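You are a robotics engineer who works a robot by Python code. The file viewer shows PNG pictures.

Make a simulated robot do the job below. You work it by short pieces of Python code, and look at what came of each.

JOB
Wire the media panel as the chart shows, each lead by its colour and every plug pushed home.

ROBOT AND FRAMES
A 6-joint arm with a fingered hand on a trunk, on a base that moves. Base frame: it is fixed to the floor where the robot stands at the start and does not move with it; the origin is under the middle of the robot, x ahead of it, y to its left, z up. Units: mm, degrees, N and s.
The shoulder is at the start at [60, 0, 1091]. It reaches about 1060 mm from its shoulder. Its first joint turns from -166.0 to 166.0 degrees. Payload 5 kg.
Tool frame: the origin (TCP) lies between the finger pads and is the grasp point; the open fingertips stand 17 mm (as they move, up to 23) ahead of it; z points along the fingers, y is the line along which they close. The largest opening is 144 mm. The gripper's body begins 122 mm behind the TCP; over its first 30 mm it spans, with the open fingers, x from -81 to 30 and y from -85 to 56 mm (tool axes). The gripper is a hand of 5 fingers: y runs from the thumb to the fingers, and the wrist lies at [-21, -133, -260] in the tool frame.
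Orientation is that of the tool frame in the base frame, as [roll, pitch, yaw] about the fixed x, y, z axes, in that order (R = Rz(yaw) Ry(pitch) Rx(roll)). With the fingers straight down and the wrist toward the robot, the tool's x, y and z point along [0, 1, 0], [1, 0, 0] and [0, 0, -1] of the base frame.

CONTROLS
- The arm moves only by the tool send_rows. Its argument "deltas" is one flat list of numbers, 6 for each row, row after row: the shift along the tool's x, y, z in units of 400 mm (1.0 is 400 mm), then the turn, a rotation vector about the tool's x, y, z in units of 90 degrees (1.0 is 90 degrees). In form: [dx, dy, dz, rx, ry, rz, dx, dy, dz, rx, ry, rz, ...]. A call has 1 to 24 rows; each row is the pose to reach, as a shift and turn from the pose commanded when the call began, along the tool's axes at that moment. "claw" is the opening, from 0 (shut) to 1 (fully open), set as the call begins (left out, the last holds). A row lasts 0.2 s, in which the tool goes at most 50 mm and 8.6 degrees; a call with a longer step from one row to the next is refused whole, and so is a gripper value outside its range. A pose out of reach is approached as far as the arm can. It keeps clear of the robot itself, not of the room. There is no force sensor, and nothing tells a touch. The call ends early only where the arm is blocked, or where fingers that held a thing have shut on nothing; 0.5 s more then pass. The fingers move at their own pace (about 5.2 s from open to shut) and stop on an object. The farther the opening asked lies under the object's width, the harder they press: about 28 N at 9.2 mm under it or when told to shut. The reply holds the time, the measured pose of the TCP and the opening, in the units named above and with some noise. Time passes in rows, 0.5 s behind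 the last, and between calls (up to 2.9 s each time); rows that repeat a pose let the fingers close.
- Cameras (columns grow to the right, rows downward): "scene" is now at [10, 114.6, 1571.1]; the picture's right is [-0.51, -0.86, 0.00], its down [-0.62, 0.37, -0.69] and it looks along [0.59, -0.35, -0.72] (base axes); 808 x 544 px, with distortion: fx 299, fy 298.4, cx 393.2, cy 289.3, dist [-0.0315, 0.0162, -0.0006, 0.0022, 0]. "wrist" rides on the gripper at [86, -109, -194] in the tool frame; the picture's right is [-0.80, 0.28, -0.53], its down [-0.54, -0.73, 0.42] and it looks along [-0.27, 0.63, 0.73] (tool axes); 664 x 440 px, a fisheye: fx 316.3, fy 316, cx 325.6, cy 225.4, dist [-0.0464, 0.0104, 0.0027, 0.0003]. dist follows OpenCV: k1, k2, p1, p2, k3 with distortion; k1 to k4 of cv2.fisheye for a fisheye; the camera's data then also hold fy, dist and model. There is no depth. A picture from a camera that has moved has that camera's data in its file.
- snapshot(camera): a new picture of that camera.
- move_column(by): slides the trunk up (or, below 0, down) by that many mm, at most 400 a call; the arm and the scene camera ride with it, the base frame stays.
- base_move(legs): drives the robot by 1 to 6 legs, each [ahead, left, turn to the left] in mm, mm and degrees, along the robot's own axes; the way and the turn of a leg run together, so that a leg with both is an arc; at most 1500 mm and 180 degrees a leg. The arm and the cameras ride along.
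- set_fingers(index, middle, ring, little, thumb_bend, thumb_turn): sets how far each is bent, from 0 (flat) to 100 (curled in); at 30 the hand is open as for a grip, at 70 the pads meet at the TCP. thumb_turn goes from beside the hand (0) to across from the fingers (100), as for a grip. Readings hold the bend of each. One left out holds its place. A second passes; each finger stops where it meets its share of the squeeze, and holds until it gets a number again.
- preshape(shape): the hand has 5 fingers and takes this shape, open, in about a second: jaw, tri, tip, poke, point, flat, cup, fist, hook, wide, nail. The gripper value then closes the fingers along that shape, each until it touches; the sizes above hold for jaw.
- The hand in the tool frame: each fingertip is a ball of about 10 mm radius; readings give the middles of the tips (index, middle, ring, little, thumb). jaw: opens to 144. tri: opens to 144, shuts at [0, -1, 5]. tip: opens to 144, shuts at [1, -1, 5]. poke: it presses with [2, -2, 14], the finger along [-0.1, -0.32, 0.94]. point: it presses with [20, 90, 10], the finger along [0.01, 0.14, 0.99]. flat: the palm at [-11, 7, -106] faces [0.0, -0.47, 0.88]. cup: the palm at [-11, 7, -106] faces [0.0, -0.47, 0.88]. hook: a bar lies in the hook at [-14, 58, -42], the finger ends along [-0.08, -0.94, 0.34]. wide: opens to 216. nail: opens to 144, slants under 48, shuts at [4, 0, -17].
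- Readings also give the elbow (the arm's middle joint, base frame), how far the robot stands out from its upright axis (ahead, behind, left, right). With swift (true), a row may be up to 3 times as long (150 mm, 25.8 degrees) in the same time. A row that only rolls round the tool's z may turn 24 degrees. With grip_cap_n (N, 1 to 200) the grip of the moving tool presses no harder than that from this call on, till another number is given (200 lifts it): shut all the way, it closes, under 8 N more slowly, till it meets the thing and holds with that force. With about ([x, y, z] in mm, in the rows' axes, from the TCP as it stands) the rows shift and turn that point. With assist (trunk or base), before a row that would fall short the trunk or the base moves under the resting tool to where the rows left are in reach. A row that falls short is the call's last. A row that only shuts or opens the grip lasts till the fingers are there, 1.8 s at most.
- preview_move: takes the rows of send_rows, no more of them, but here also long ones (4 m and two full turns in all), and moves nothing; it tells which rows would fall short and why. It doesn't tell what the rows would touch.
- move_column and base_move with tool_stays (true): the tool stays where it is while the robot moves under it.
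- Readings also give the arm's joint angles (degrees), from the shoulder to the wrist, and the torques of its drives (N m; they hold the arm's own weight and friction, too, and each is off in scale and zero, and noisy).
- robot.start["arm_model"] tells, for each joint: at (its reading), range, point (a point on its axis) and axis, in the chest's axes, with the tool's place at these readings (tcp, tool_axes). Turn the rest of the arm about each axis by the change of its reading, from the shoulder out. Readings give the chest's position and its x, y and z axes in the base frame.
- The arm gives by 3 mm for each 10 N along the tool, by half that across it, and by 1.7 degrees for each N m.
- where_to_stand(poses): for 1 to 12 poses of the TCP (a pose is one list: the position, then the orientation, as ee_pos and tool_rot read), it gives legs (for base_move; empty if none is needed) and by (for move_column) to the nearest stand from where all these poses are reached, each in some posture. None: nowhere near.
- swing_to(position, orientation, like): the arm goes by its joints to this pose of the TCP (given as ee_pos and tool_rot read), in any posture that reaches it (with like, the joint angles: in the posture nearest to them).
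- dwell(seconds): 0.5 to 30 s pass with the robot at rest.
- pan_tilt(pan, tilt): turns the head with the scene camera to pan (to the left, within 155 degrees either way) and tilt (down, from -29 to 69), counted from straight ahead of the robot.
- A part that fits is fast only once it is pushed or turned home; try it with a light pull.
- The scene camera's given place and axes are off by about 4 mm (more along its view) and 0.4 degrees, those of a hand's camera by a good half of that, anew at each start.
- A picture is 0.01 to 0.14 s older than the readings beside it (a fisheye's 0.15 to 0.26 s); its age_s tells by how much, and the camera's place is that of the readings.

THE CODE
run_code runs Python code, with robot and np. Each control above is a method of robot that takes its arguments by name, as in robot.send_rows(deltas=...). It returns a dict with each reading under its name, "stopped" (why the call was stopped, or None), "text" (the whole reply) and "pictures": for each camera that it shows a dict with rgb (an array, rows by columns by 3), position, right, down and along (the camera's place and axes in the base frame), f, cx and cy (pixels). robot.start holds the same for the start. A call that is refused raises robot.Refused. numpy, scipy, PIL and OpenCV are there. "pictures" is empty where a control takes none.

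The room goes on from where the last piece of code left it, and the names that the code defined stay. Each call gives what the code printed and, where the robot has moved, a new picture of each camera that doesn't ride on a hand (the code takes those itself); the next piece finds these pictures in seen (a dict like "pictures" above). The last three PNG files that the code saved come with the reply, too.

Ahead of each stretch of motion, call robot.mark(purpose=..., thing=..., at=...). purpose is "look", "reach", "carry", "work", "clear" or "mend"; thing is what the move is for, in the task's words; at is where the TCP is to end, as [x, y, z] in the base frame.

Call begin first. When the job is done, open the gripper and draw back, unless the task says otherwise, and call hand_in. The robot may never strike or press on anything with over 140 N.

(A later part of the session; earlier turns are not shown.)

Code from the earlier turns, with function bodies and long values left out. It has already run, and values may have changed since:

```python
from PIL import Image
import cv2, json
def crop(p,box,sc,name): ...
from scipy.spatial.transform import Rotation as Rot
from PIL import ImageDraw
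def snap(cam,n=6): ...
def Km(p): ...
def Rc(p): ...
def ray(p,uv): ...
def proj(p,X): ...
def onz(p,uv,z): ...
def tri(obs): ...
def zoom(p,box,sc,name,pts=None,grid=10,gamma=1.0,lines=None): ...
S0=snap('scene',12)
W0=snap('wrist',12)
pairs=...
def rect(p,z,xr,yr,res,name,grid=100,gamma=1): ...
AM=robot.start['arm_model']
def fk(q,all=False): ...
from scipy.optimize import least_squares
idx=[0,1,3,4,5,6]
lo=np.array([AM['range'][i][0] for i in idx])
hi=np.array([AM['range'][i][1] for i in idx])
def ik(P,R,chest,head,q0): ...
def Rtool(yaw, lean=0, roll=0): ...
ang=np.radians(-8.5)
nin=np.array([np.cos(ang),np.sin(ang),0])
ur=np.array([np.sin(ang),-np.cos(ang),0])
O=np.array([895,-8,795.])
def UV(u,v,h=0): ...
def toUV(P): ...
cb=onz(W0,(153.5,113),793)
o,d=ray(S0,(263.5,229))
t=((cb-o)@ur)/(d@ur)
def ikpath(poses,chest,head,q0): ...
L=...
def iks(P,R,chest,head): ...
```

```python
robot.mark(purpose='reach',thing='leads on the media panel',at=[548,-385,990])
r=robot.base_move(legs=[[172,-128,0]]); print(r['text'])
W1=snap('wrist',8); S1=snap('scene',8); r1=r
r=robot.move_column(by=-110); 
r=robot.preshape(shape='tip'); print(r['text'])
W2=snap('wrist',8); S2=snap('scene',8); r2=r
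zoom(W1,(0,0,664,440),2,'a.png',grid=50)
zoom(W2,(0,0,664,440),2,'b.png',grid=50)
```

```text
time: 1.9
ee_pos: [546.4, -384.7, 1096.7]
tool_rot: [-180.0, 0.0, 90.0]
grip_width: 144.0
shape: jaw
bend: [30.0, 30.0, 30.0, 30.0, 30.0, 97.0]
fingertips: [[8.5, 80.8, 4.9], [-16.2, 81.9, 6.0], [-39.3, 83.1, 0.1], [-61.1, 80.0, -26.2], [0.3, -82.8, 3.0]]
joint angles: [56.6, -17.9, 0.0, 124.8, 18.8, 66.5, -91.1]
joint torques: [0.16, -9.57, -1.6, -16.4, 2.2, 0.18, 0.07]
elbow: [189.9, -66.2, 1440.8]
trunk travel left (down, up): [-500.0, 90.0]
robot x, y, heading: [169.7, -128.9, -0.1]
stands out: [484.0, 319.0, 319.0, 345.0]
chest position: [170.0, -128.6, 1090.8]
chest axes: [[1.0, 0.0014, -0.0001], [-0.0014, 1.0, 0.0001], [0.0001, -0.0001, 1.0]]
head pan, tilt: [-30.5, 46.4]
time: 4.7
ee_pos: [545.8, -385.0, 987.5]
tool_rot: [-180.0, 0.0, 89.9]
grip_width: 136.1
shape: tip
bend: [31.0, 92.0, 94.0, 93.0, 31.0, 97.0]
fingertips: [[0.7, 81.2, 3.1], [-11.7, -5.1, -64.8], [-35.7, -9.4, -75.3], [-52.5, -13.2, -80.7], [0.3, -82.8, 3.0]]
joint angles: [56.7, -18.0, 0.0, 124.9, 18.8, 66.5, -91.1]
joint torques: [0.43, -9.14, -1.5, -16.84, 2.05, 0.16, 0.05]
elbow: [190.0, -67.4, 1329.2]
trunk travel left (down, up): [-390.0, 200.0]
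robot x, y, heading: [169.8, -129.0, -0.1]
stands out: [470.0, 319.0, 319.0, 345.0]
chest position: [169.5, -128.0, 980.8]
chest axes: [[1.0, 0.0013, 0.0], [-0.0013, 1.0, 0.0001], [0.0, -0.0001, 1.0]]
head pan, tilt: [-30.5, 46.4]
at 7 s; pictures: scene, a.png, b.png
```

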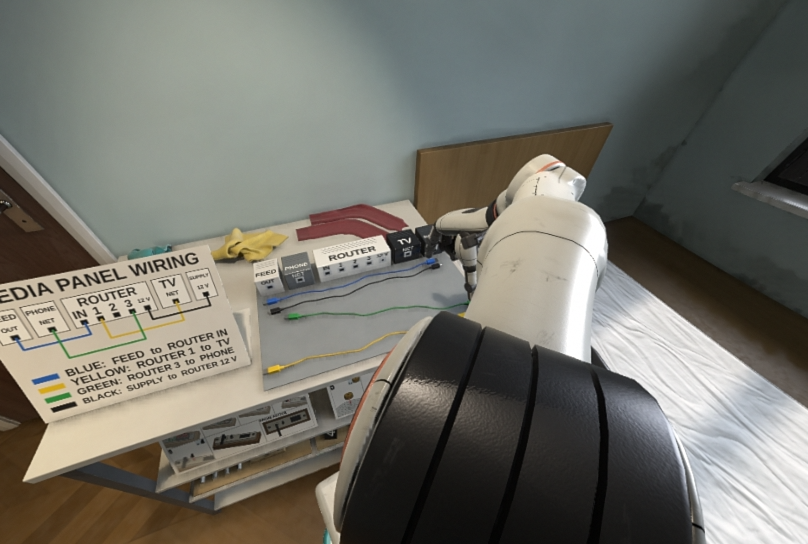

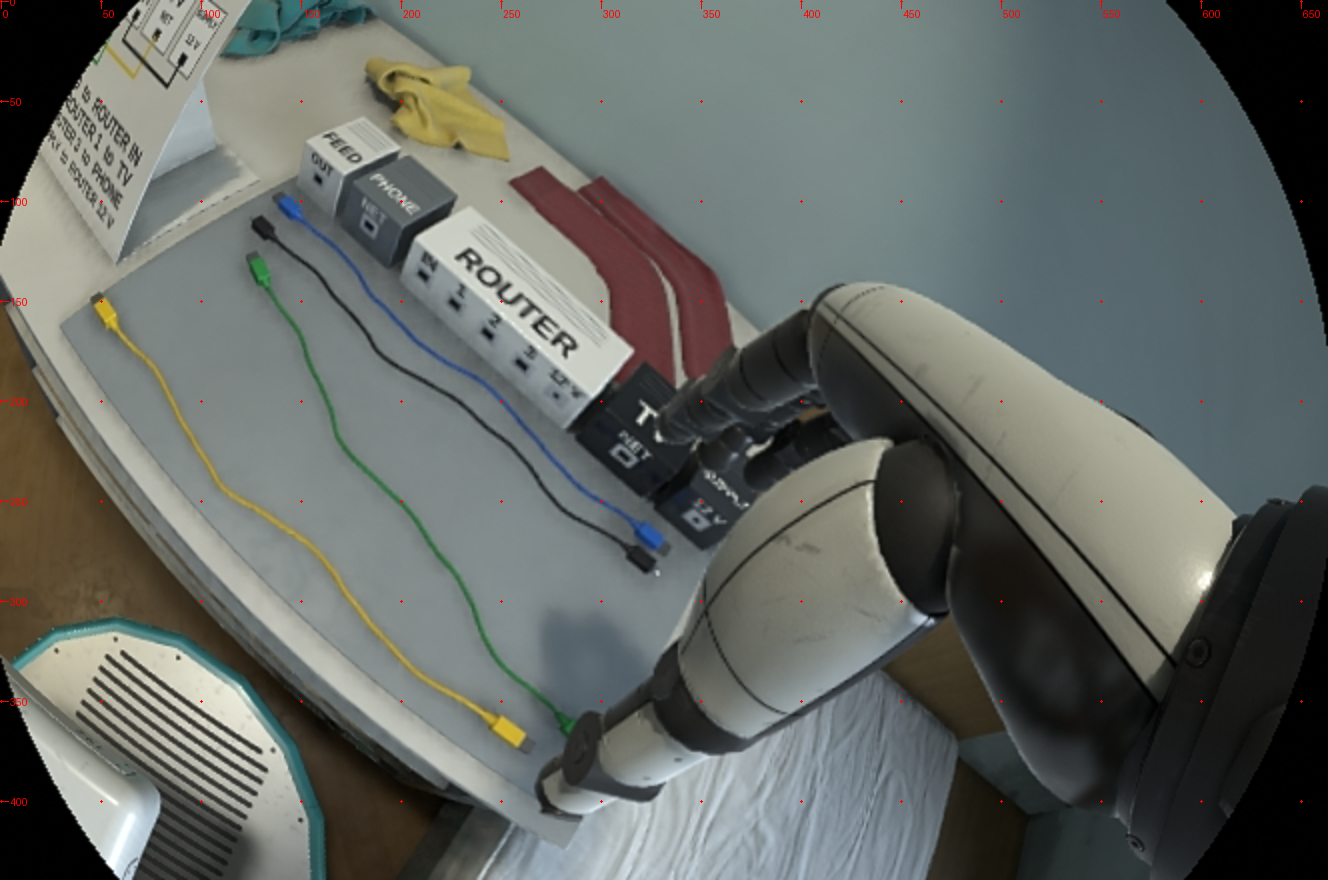

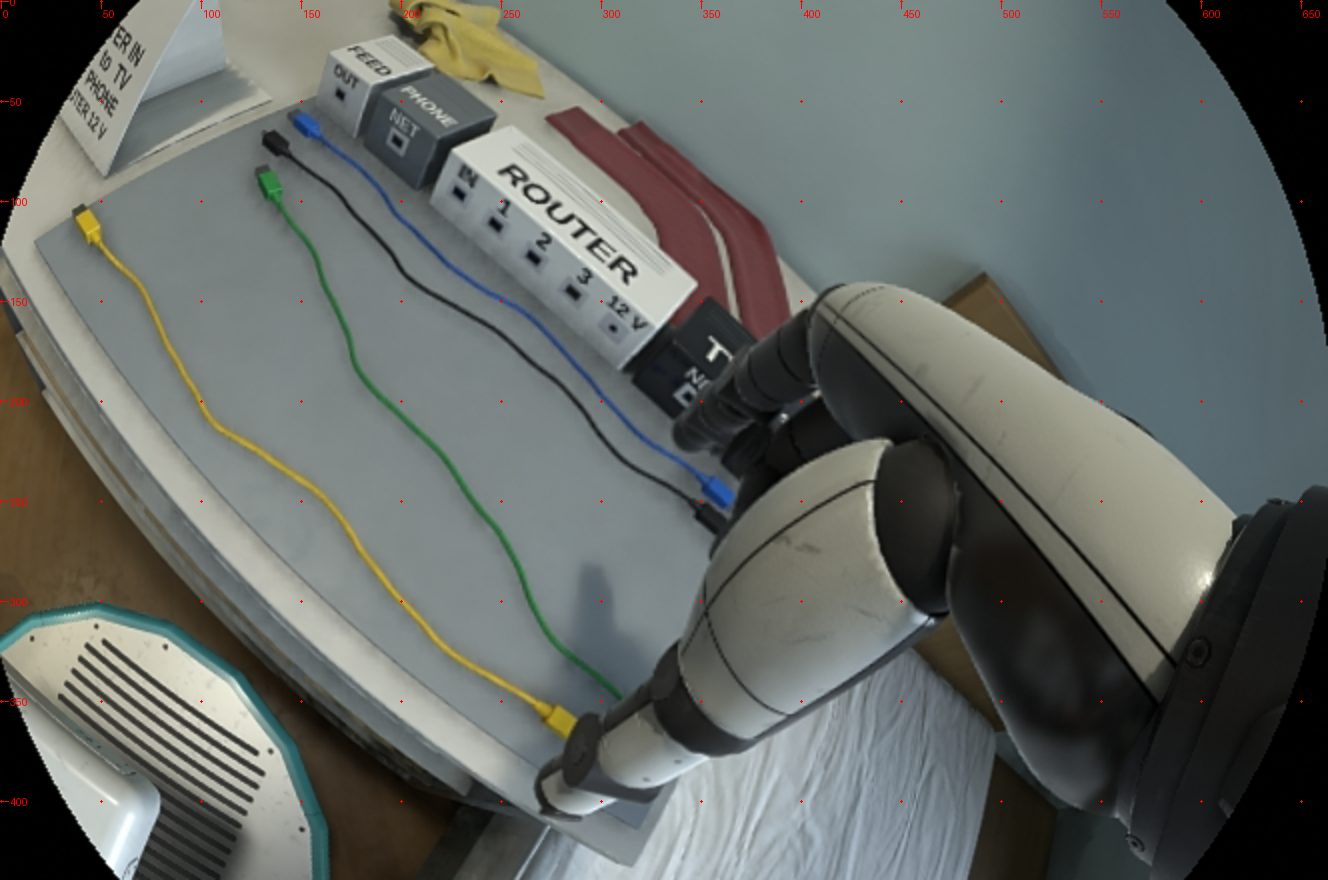

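```python
zoom(W1,(255,170,385,300),9,'a.png',gamma=.7)
zoom(W2,(205,55,355,195),8,'b.png',gamma=.8)
zoom(W2,(120,10,255,110),10,'c.png',gamma=.8)
```

```text
at 7 s; pictures: a.png, b.png, c.png
```

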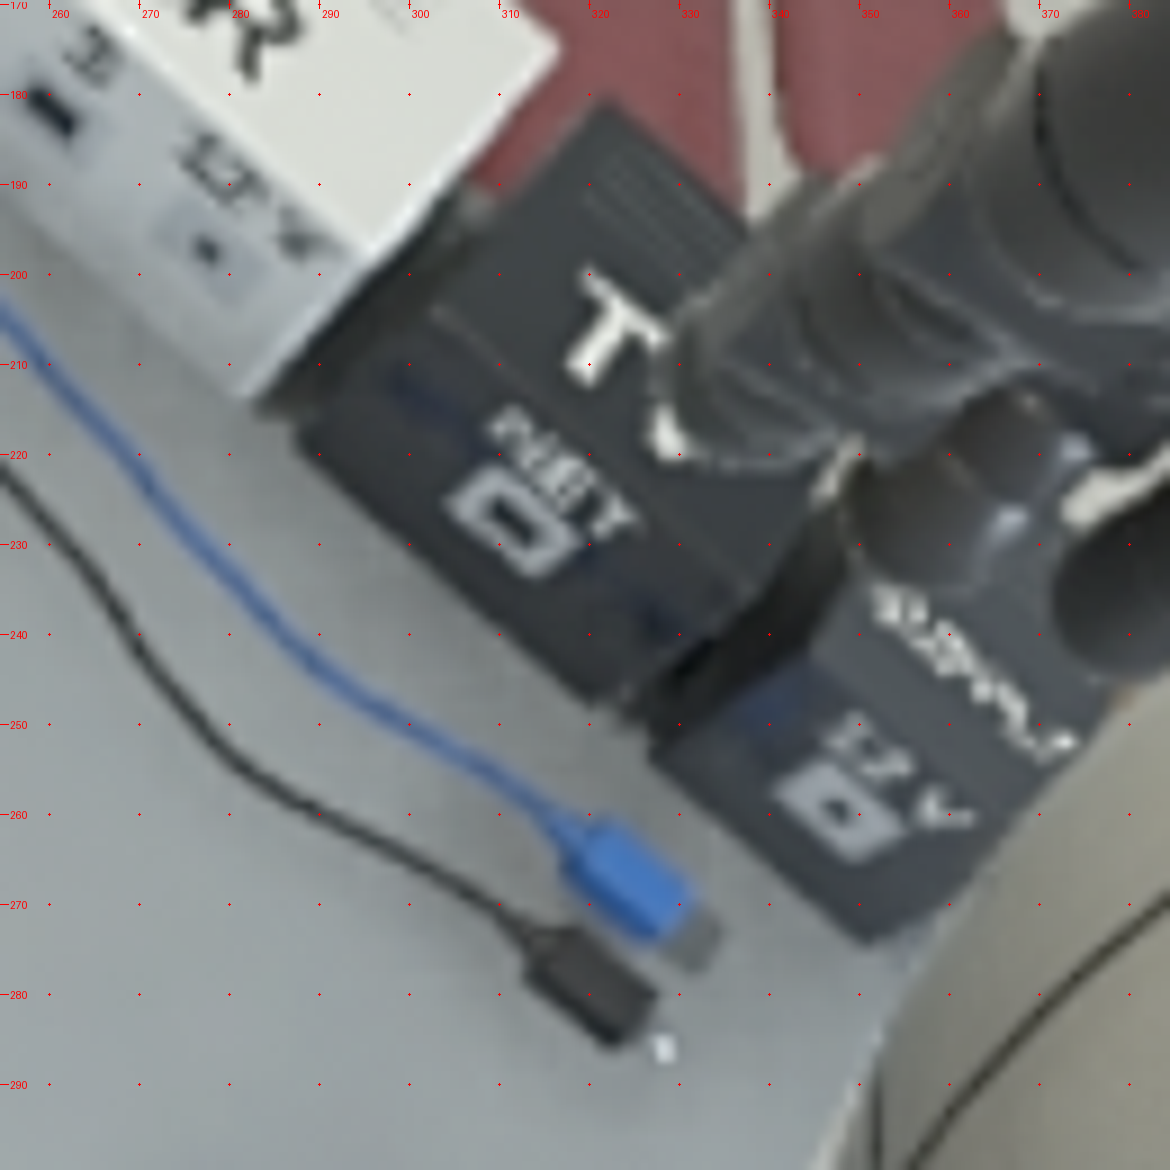

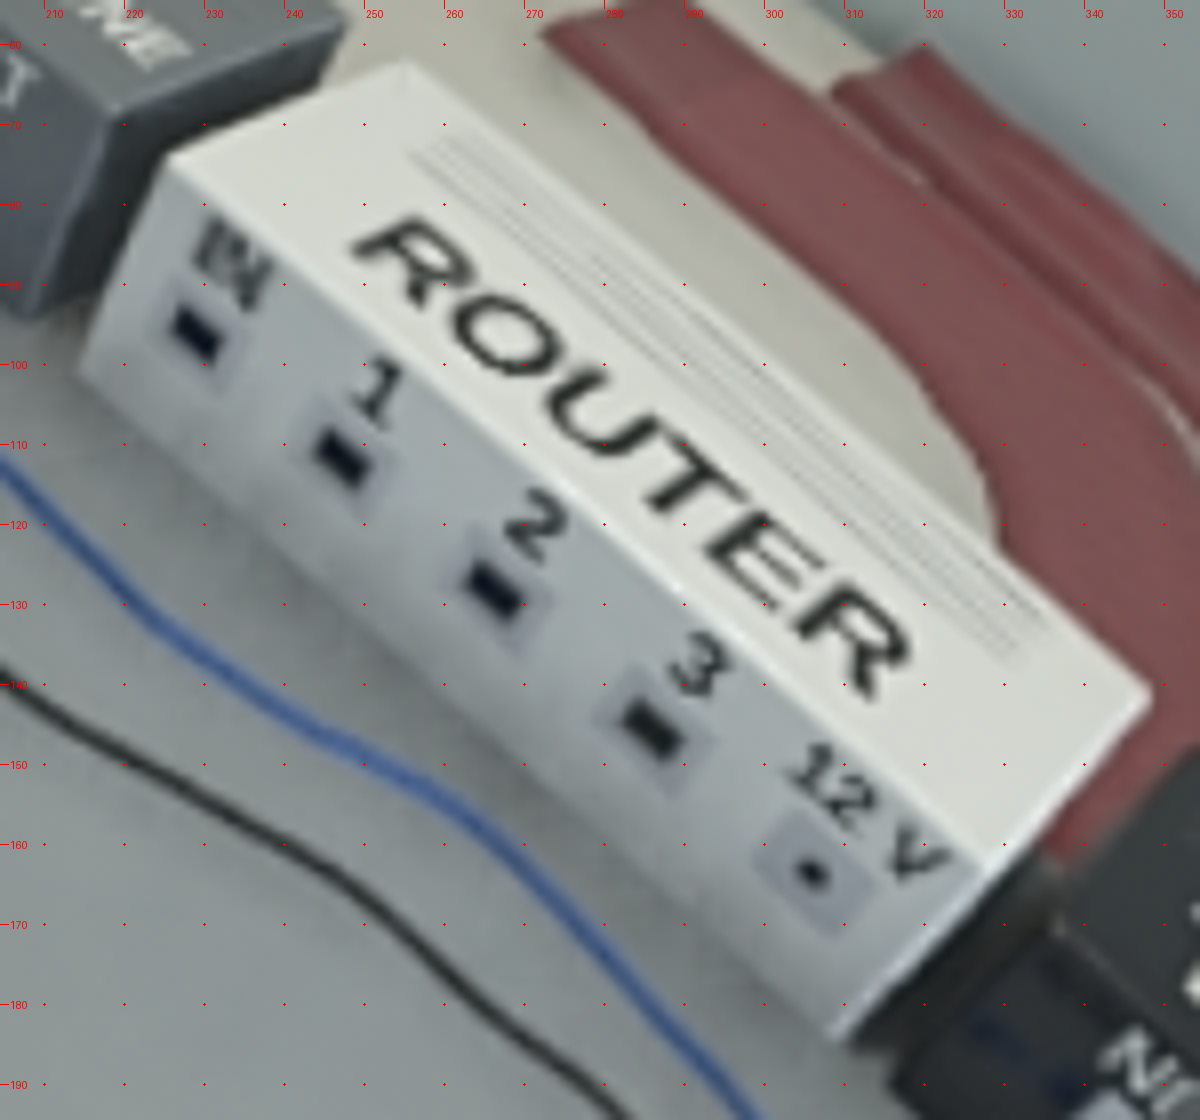

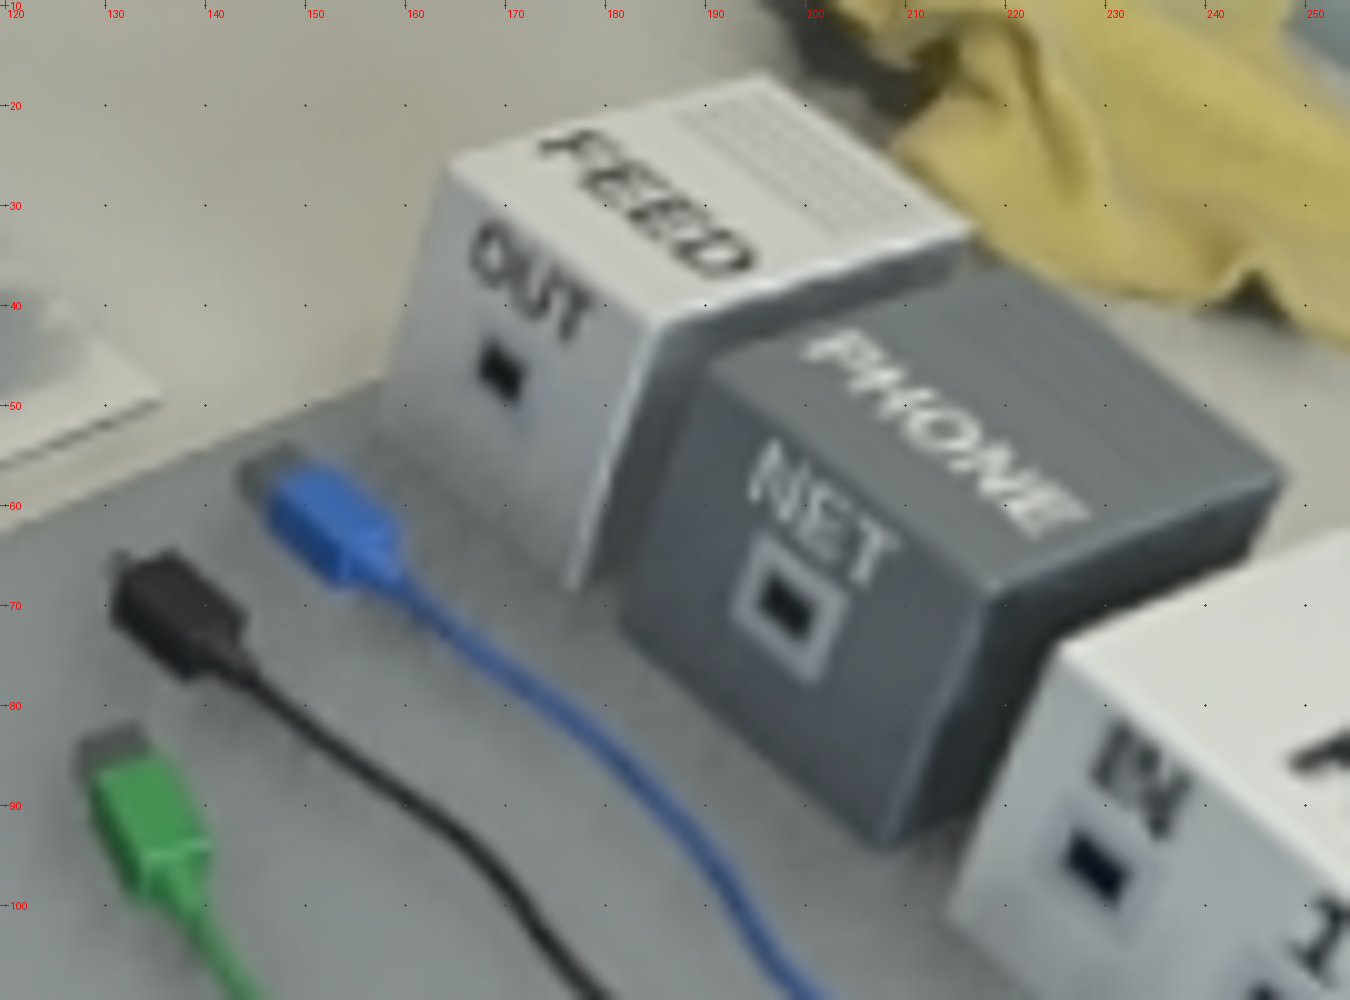

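```python
zoom(W1,(115,50,265,180),9,'a.png',gamma=.8)
zoom(S2,(385,190,505,320),9,'b.png',gamma=.7)
zoom(W1,(225,335,305,395),14,'c.png',gamma=.8)
```

```text
at 7 s; pictures: a.png, b.png, c.png
```

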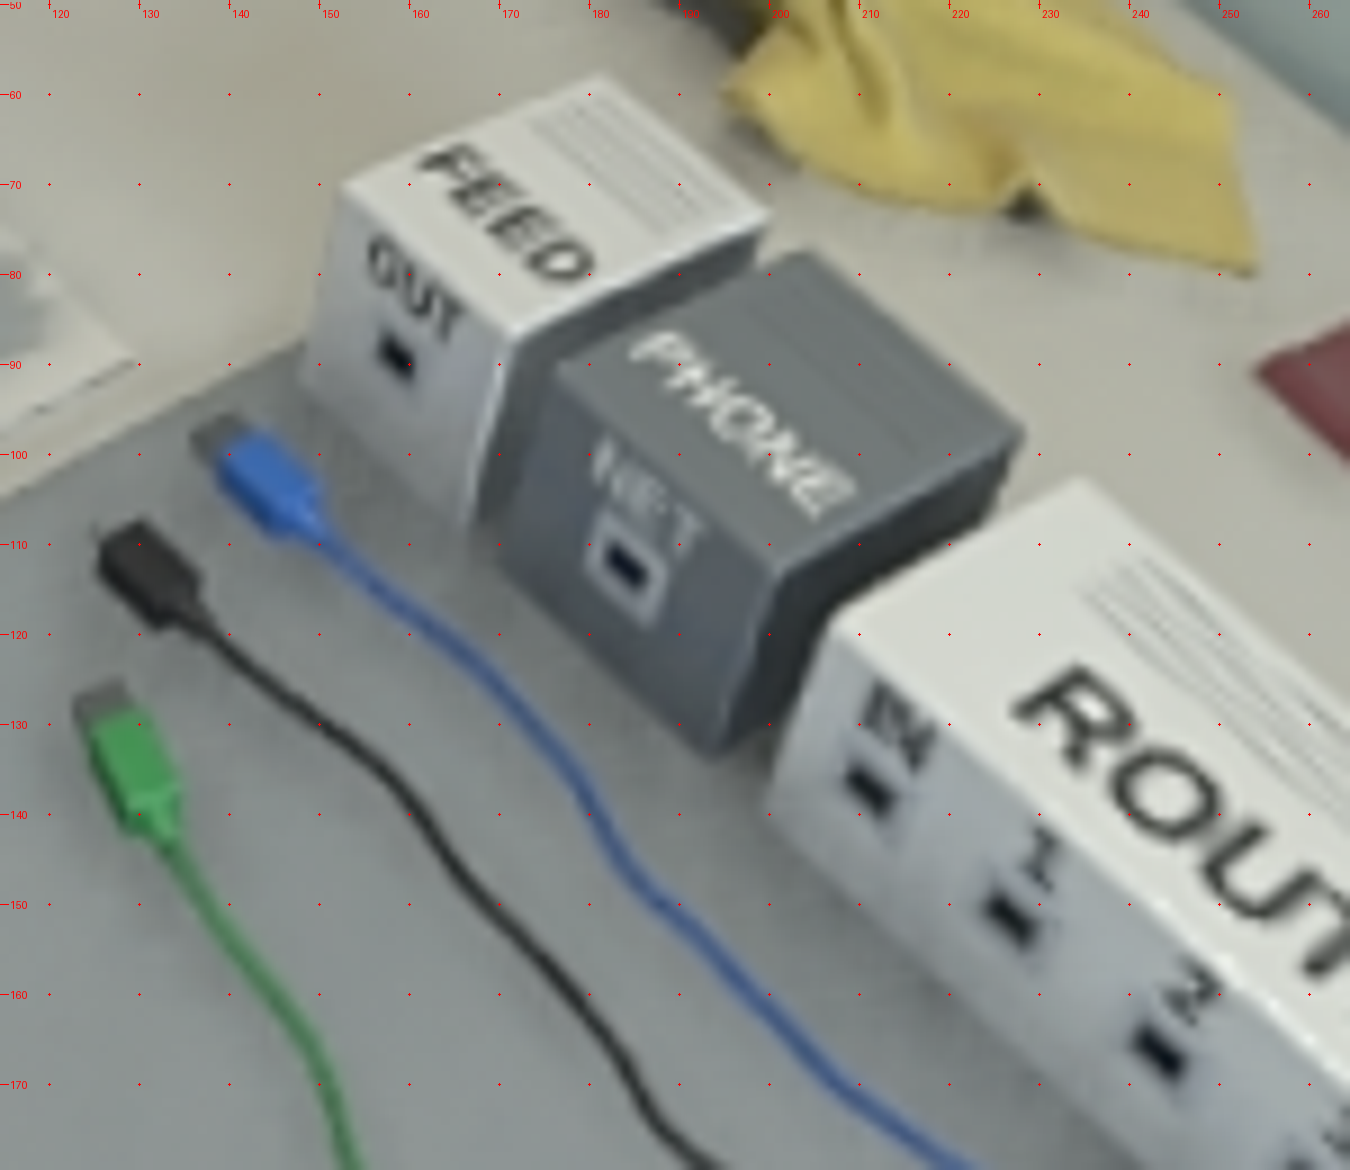

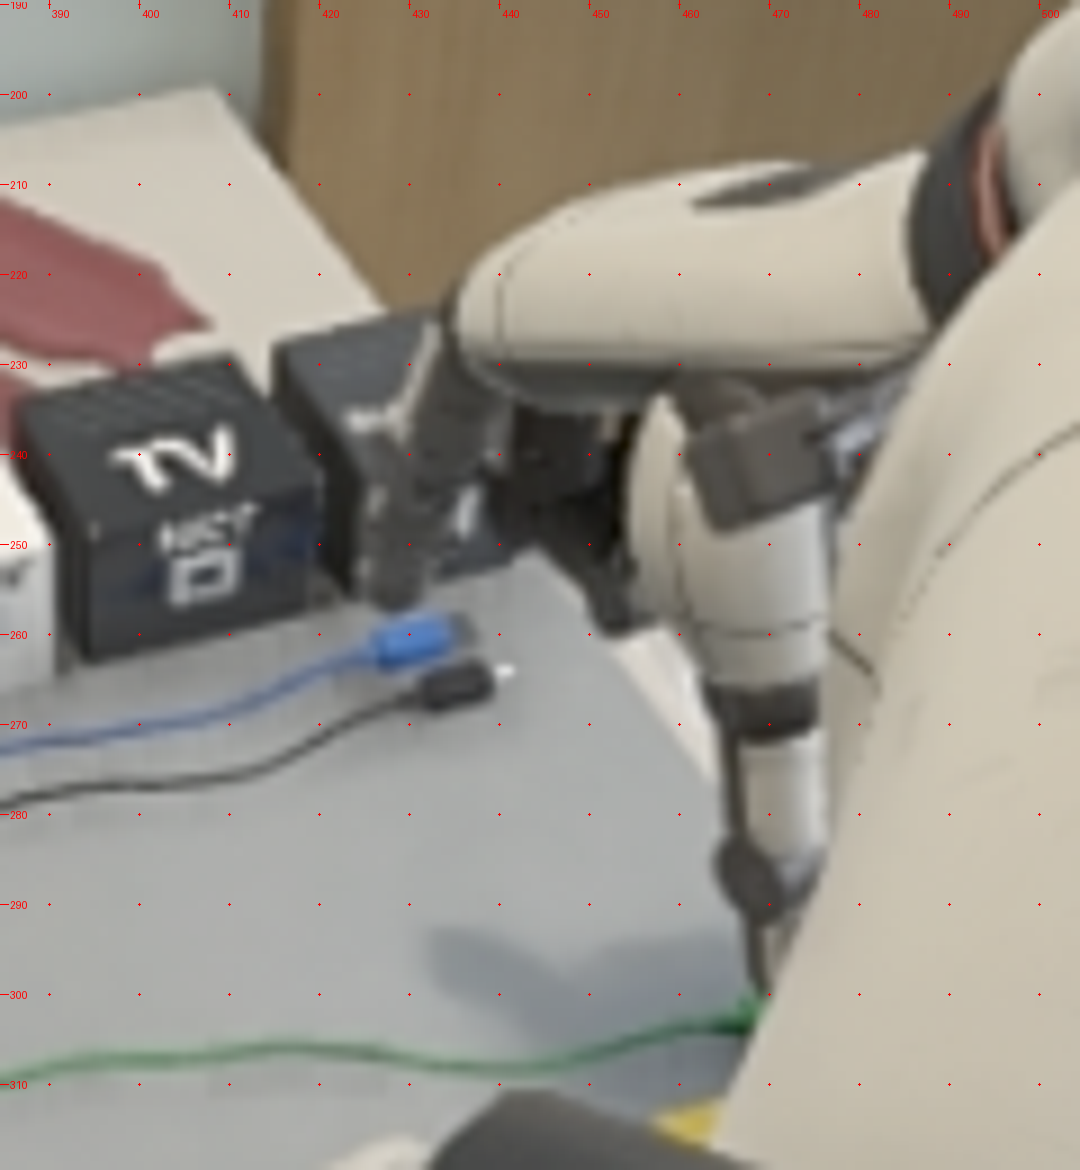

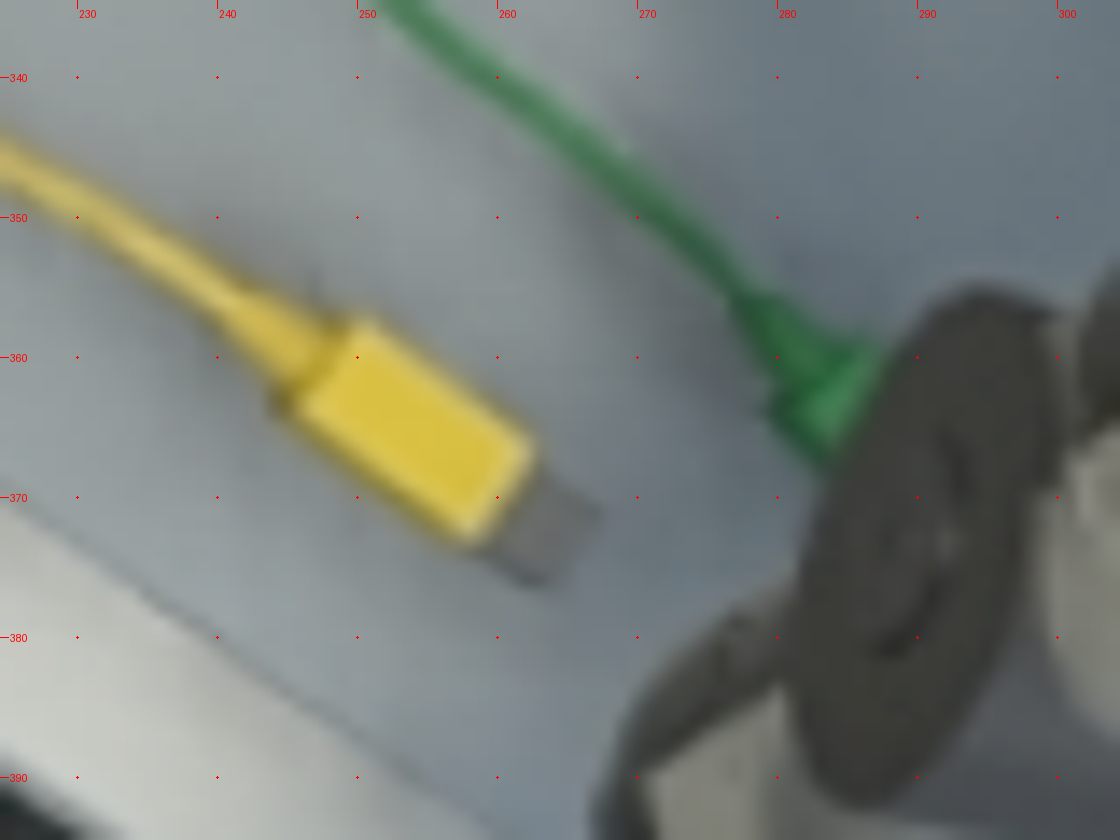

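```python
for _ in range(3):
    q=robot.snapshot(camera='wrist'); print(q['pictures']['wrist']['position'],q['pictures']['wrist']['along']*100,list(q.keys()))
from scipy import ndimage as ndi
def blob(p,uv,r=4.5):
    g=p['rgb'].astype(float).mean(2); uv=np.array(uv,float)
    for it in range(4):
        x0,y0=int(round(uv[0])),int(round(uv[1])); R=int(r+2)
        yy,xx=np.mgrid[y0-R:y0+R+1,x0-R:x0+R+1]; a=g[yy,xx]; m=np.hypot(xx-uv[0],yy-uv[1])<=r
        th=a[m].min()+.6*(np.percentile(a[m],85)-a[m].min())
        lab,n=ndi.label((a<th)&m); 
        k=np.argmin(np.where(lab>0,np.hypot(xx-uv[0],yy-uv[1]),99)); w=(th-a)*(lab==lab.flat[k])
        uv=np.array([(w*xx).sum(),(w*yy).sum()])/w.sum()
    return uv
V={'S0':S0,'W0':W0,'S1':S1,'W1':W1,'S2':S2,'W2':W2}
OBS={k:{} for k in V}
for k in ['feed','phone','in','1','2','3','12']:
    OBS['S0'][k]=blob(S0,pairs[k][0],2.6); OBS['W0'][k]=blob(W0,pairs[k][1],3.5)
OBS['S0']['tv']=np.array([410.4,240.4])
for k,uv in {'feed':(158.7,89),'phone':(184,112.4),'in':(211.2,137),'1':(226.8,151.5),'2':(243.3,166.7),'3':(260.2,182),'12':(277.5,197.3),'tv':(311.2,227.3),'sup':(347.6,259.5)}.items(): OBS['W1'][k]=blob(W1,uv,4 if k!='sup' else 2.5)
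for k,uv in {'feed':(169.6,46.9),'phone':(198.2,70.3),'in':(229,96),'1':(247.3,111.9),'2':(266.3,128.6),'3':(286,146),'12':(306,163.4)}.items(): OBS['W2'][k]=blob(W2,uv,4.5)
PT={k:tri([(V[v],OBS[v][k]) for v in V if k in OBS[v]])[0] for k in ['feed','phone','in','1','2','3','12','tv']}
for v in ('S1','S2'):
    for k in ['feed','phone','in','1','2','3','12']: OBS[v][k]=blob(V[v],proj(V[v],PT[k])[0],2.8)
PT['sup']=onz(W1,OBS['W1']['sup'],PT['tv'][2])
extra={'rtfl':{'W0':(293.5,112.3),'W1':(207,118.3),'W2':(224.9,74.3)},'rtbl':{'W0':(310.8,101),'W1':(234.8,102.4),'W2':(255.3,61.7)},'rtbr':{'W0':(379,162.5),'W1':(317,174.7),'W2':(349,141.8)},
'matfl':{'W0':(128.8,138.7),'S0':(302.8,340)},'fbr':{'W0':(278.4,74.6),'W1':(200.3,73.3),'W2':(217,32.4)},'ffl':{'W0':(238.5,67.2),'W1':(152.5,70.2),'W2':(164.2,25.9)}}
for k,dd in extra.items():
    for v,uv in dd.items(): OBS[v][k]=np.array(uv,float)
    PT[k]=tri([(V[v],uv) for v,uv in dd.items()])[0]
SOCK=['feed','phone','in','1','2','3','12','tv','sup']
def corr(p,e,dw=None):
    q=dict(p); R=Rc(p); q['position']=p['position']+R@e[:3]; R=R@Rot.from_rotvec(np.radians(e[3:6])).as_matrix()
    if dw is not None:
        q['position']=q['position']+dw[:3]; R=Rot.from_rotvec(np.radians(dw[3:])).as_matrix()@R
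    q['right'],q['down'],q['along']=R.T; return q
EW=np.zeros(6);ES=np.zeros(6)
def BA(verbose=True):
    global EW,ES,DW
    ks=list(PT); vs=list(V)
    x0=np.r_[EW,ES,np.zeros(6*len(vs)),np.concatenate([PT[k] for k in ks])]
    def un(x): return x[:6],x[6:12],x[12:12+6*len(vs)].reshape(-1,6),x[12+6*len(vs):].reshape(-1,3)
    def f(x,rep=False):
        ew,es,dw,P=un(x); r=[ew/[1.6,1.6,2.5,.2,.2,.2],es/[3,3,5,.35,.35,.35]]
        for i,v in enumerate(vs):
            sg=np.array([2.5,2.5,.4,.04,.04,.15]) if v in('S0','W0') else np.array([.35,.35,.35,.04,.04,.04])
            r.append(dw[i]/sg)
            kk=list(OBS[v])
            if not kk: continue
            e=proj(corr(V[v],ew if v[0]=='W' else es,dw[i]),P[[ks.index(k) for k in kk]])-np.array([OBS[v][k] for k in kk])
            s=np.array([.2 if k in SOCK else .4 for k in kk])[:,None]
            r.append((e/s).ravel())
            if rep and (np.abs(e).max()>.7 or i>=len(vs)-3): print(v,'rms',np.sqrt((e**2).mean()).round(2),'max',kk[np.abs(e).max(1).argmax()],np.abs(e).max().round(2),dw[i])
        r.append((dw[0]-dw[1])[[0,1,5]]/[.6,.6,.04])
        S=P[[ks.index(k) for k in SOCK]]; r.append((S[:,2]-S[:,2].mean())/.1)
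        d=S[-1,:2]-S[0,:2]; d/=np.linalg.norm(d); n=np.array([-d[1],d[0]]); t=S[:,:2]@n; r.append((t-t.mean())/.2)
        return np.concatenate(r)
    s=least_squares(f,x0,loss='soft_l1',f_scale=2); EW,ES,dw,P=un(s.x); DW=dict(zip(vs,dw))
    for k,X in zip(ks,P): PT[k]=X
    sd=np.sqrt(np.diag(np.linalg.pinv(s.jac.T@s.jac)))
    if verbose:
        f(s.x,True); print('EW',EW,sd[:6],'ES',ES)
        for k,X,e in zip(ks,P,un(sd)[3]): print(k,X,e)
BA()
```

```text
[ 436.4 -298.9 1180.4] [ 62.73 -26.52 -73.22] ['stopped', 'text', 'taken', 'pictures']
[ 436.4 -298.9 1180.4] [ 62.73 -26.52 -73.23] ['stopped', 'text', 'taken', 'pictures']
[ 436.4 -298.9 1180.4] [ 62.73 -26.52 -73.23] ['stopped', 'text', 'taken', 'pictures']
W1 rms 0.13 max rtbr 0.3 [-0.12  0.14  0.19  0.04 -0.01  0.01]
S2 rms 0.07 max 3 0.22 [ 0.04 -0.07  0.05 -0.01 -0.01 -0.01]
W2 rms 0.16 max rtfl 0.32 [ 0.11 -0.01 -0.17 -0.02  0.01  0.01]
EW [-0.39 -0.31 -0.97 -0.02 -0.14  0.12] [1.55 1.54 2.39 0.16 0.15 0.16] ES [ 1.6  -0.56  4.65 -0.28  0.18 -0.15]
feed [874.35 -11.61 837.92] [3.69 2.59 3.22]
phone [859.24 -96.98 837.91] [3.55 2.38 3.22]
in [ 844.86 -177.96  837.92] [3.45 2.25 3.22]
1 [ 837.18 -221.3   837.92] [3.4  2.22 3.22]
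2 [ 829.5  -264.73  837.92] [3.37 2.22 3.22]
3 [ 821.82 -308.11  837.91] [3.34 2.25 3.22]
12 [ 814.09 -351.6   837.91] [3.32 2.32 3.22]
tv [ 799.36 -435.11  837.92] [3.31 2.51 3.22]
sup [ 782.9  -528.06  837.92] [3.33 2.87 3.22]
rtfl [ 850.01 -152.6   868.95] [4.38 2.4  3.83]
rtbl [ 931.2  -168.31  869.89] [5.24 2.54 4.11]
rtbr [ 897.09 -394.09  866.14] [5.85 2.78 4.78]
matfl [588.58  88.05 801.56] [3.45 2.77 4.33]
fbr [950.8  -60.7  869.04] [5.39 2.97 4.09]
ffl [882.16  21.74 867.11] [4.69 3.13 3.91]
at 9 s; pictures: none, as the robot has not moved
```

```python
def C(v): return corr(V[v],EW if v[0]=='W' else ES,DW.get(v))
def setframe(zm):
    global ur,nin,O,YAW
    d=PT['sup']-PT['feed']; d[2]=0; ur=d/np.linalg.norm(d); nin=np.array([-ur[1],ur[0],0]); O=np.array([*PT['feed'][:2],zm]); YAW=np.degrees(np.arctan2(nin[1],nin[0]))
setframe(802.); print(YAW,[toUV(PT[k]).round(1) for k in SOCK])
c=[onz(C('W1'),uv,815) for uv in [(245.2,363.5),(250.3,357),(263,366.5),(258.2,373.6)]]
print([toUV(x) for x in c],[np.linalg.norm(c[i]-c[i-1]) for i in range(4)])
c=[onz(C('W1'),uv,812) for uv in [(267.3,371),(263.3,376.5)]]; print([toUV(x) for x in c])
for n,uv in (('feed bottom',(176.5,68.8)),('router bl',(214,101)),('router br',(309,184.6)),('phone br',(208,95))):
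    o,d=ray(C('W2'),uv); t=((O-o)@nin)/(d@nin); print(n,toUV(o+t*d))
def rectUV(p,h,ur_,vr,res,name=None,grid=20,gamma=.8,pts=None):
    us=np.arange(ur_[0],ur_[1],res); vs=np.arange(vr[0],vr[1],res)
    U,Vv=np.meshgrid(us,vs); P=(O+U[...,None]*ur-Vv[...,None]*nin+np.array([0,0,h])).reshape(-1,3)
    uv=proj(p,P).reshape(len(vs),len(us),2).astype(np.float32)
    a=cv2.remap(p['rgb'],uv[...,0],uv[...,1],cv2.INTER_CUBIC)
    a[(((P-p['position'])@Rc(p))[:,2]<=0).reshape(a.shape[:2])]=0
    a=(255*(a/255.)**gamma).astype(np.uint8)
    im=Image.fromarray(a); d=ImageDraw.Draw(im)
    for v in range(int(-(-vr[0]//grid)*grid),int(vr[1]),grid):
        r=(v-vr[0])/res; d.text((2,r-5),str(v),fill=(255,0,0))
        for u in range(int(-(-ur_[0]//grid)*grid),int(ur_[1]),grid):
            c=(u-ur_[0])/res; d.ellipse([c-1,r-1,c+1,r+1],fill=(255,0,0)); d.text((c-8,2),str(u),fill=(255,0,0))
    if pts is not None:
        for u,v,rad in pts:
            c=(u-ur_[0])/res;r=(v-vr[0])/res;k=rad/res; d.ellipse([c-k,r-k,c+k,r+k],outline=(255,0,255))
    if name: im.save(name)
    return im
def hcat(ims,name):
    W=sum(i.width for i in ims);H=max(i.height for i in ims);o=Image.new('RGB',(W,H));x=0
    for i in ims:o.paste(i,(x,0));x+=i.width
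    o.save(name)
rectUV(C('W1'),13,(-100,600),(-60,330),.5,'a.png',grid=50)
hcat([rectUV(C(v),13,(-50,90),(-10,150),.3) for v in ('W0','W1','W2')],'b.png')
hcat([rectUV(C(v),13,(450,570),(-10,110),.2) for v in ('W1','W2')],'c.png')
```

```text
-10.042054655941403 [array([ 0. ,  0. , 35.9]), array([86.7, -0. , 35.9]), array([168.9,   0. ,  35.9]), array([213. ,   0. ,  35.9]), array([257.1,   0. ,  35.9]), array([301.1,   0. ,  35.9]), array([345.3,   0.1,  35.9]), array([430.1,  -0. ,  35.9]), array([524.5,   0. ,  35.9])]
[array([472.64, 274.45,  13.  ]), array([473.71, 260.55,  13.  ]), array([499.24, 261.11,  13.  ]), array([498.83, 275.71,  13.  ])] [np.float64(26.221080000250357), np.float64(13.947491990165346), np.float64(25.540407216259013), np.float64(14.608712304795016)]
[array([510.12, 262.48,  10.  ]), array([509.32, 274.19,  10.  ])]
feed bottom [35.01  0.    4.37]
router bl [144.54  -0.     4.42]
router br [372.32   0.     5.04]
phone br [127.55   0.     5.94]
at 9 s; pictures: a.png, b.png, c.png
```

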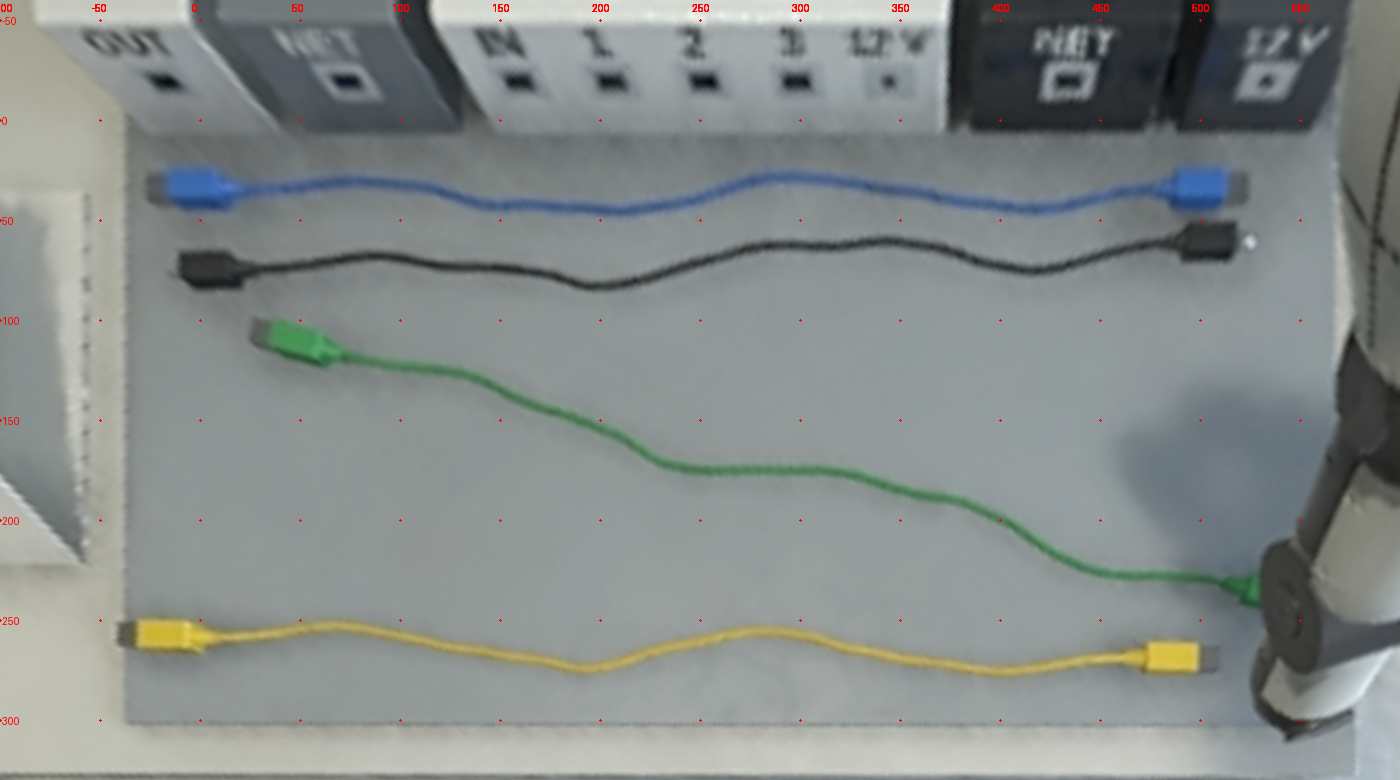

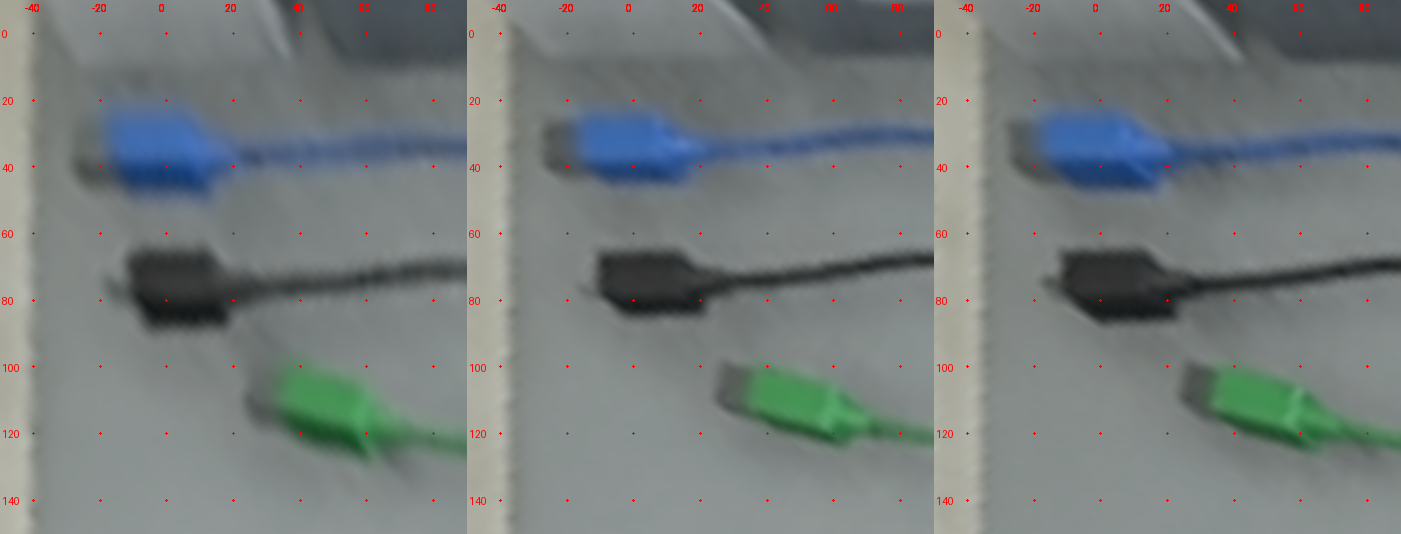

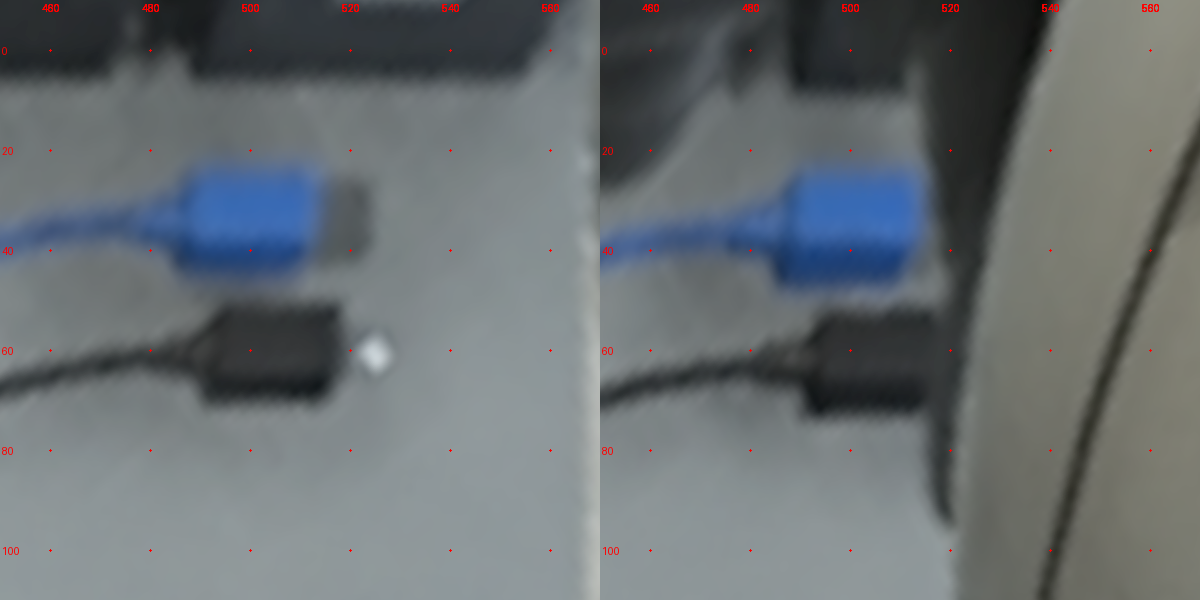

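```python
from scipy.spatial.transform import Slerp
from scipy.interpolate import PchipInterpolator
setframe(804.)
def Rof(r): return Rot.from_euler('xyz',r['tool_rot'],degrees=True).as_matrix()
MLOG=[(robot.start,W0),(r1,W1),(r2,W2)]
def mount():
    Rm=Rot.from_matrix([Rof(r).T@Rc(p) for r,p in MLOG]).mean().as_matrix()
    t=np.median([(Rc(p)@Rm.T).T@(p['position']-np.array(r['ee_pos'])) for r,p in MLOG],0) if len(MLOG)>12 else np.mean([(Rc(p)@Rm.T).T@(p['position']-np.array(r['ee_pos'])) for r,p in MLOG],0)
    return t,Rm
MT,MR=mount(); print(MT)
def toolpose(p):
    R=Rc(p)@MR.T; return p['position']-R@MT,R
CP,CR=toolpose(W2)
def RT(dyaw=0,lean=0,roll=0): return Rtool(YAW+dyaw,lean,roll)
def mkrows(way,step=35,astep=7,ease=True):
    Ps=[CP]+[np.array(w[0],float) for w in way]; Rs=[CR]+[w[1] for w in way]
    ds=[max(np.linalg.norm(Ps[i+1]-Ps[i])/(way[i][2] if len(way[i])>2 else step),np.degrees(Rot.from_matrix(Rs[i].T@Rs[i+1]).magnitude())/astep,1e-2) for i in range(len(way))]
    T=np.r_[0,np.cumsum(ds)]; f=PchipInterpolator(T,np.array(Ps)); sl=Slerp(T,Rot.from_matrix(Rs))
    n=max(1,int(np.ceil(T[-1]-1e-6)))
    while True:
        w=np.ones(n+1 if (ease and n>=3) else n)
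        if ease and n>=3: w[0]=w[-1]=.5
        ts=np.minimum(np.cumsum(w)/w.sum()*T[-1],T[-1]); P=f(np.r_[0,ts])
        if np.linalg.norm(np.diff(P,axis=0),axis=1).max()<49: break
        n+=1
    return [(f(t),sl(t).as_matrix()) for t in ts]
def todel(rows): return [float(x) for P,R in rows for x in np.r_[CR.T@(P-CP)/400,np.degrees(Rot.from_matrix(CR.T@R).as_rotvec())/90]]
def status(r):
    global LR,TP,TR
    LR=r; p=robot.snapshot(camera='wrist')['pictures']['wrist']; MLOG.append((r,{k:v for k,v in p.items() if k!='rgb'})); TP,TR=toolpose(p)
    ft=np.array(r['fingertips'])
    print('t',r['time'],'stop',r['stopped'],'| TCP uvh',toUV(TP),'err',toUV(TP)-toUV(CP),'rot err',np.degrees(Rot.from_matrix(CR.T@TR).as_rotvec()),'grip',r['grip_width'])
    print('   idx',ft[0],'thumb',ft[4],'uvh',toUV(TP+TR@ft[0]),toUV(TP+TR@ft[4]),'q',r['joint angles'],'tq',r['joint torques'],'chest z',r['chest position'][2])
def send(rows,claw=None,**kw):
    global CP,CR
    k=int(np.ceil(len(rows)/24)); m=int(np.ceil(len(rows)/k))
    for i in range(0,len(rows),m):
        ch=rows[i:i+m]; a=dict(deltas=todel(ch),**kw)
        if claw is not None and i==0: a['claw']=claw
        r=robot.send_rows(**a); r.pop('pictures',None); CP,CR=ch[-1]
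        if r['stopped']: print(r['text']); break
    status(r); return r
def go(way,claw=None,step=35,astep=7,**kw): return send(mkrows(way,step,astep),claw,**kw)
def chk(way):
    q=np.array(LR['joint angles']); ch=np.array(LR['chest position']); mx=0;em=0;qs=[]
    for P,R in mkrows(way):
        q2,e=ik(P,R,ch,LR['robot x, y, heading'][2],q); mx=max(mx,np.abs(q2-q).max()); em=max(em,e); q=q2; qs.append(q)
    print('rows',len(qs),'end q',q.round(0),'max joint step',round(mx,1),'max err',round(em,1),'min q6',np.min(np.array(qs)[:,5]).round(0))
def view(n=6):
    k='W%d'%len([v for v in VALL if v[0]=='W']); VALL[k]=snap('wrist',n); VALL[k]['tips']=np.array(LR['fingertips']); print('view',k); return k
VALL=dict(V)
def C(v): return corr(VALL[v],EW if v[0]=='W' else ES,DW.get(v))
LR=r2
way=[(UV(455,150,105),RT(25,20))]
chk(way+[(UV(455,46,20),RT(0,20))])
robot.mark(purpose='reach',thing='right plug of the black lead',at=UV(455,46,15).tolist())
go(way,claw=.18,astep=4.5)
k=view(); zoom(VALL[k],(0,0,664,440),2,'a.png',grid=50,gamma=.8)
```

```text
[  86.51 -109.17 -193.13]
rows 16 end q [ 22.  17.   0. 116. -73.  44. 121.] max joint step 24.3 max err 0.0 min q6 21.0
t 14.3 stop None | TCP uvh [454.35 150.03 104.88] err [-0.65  0.03 -0.12] rot err [-0.44 -0.08 -0.05] grip 24.3
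   idx [ 1.  21.3  7. ] thumb [  0.2 -24.2   5.5] uvh [472.31 138.03  98.8 ] [431.57 158.34  99.59] q [36.0, -9.9, 0.0, 132.9, -37.3, 21.7, 67.0] tq [0.2, -12.97, -1.72, -15.96, -0.6, -1.72, -0.03] chest z 980.8
view W3
at 14 s; pictures: scene, a.png
```

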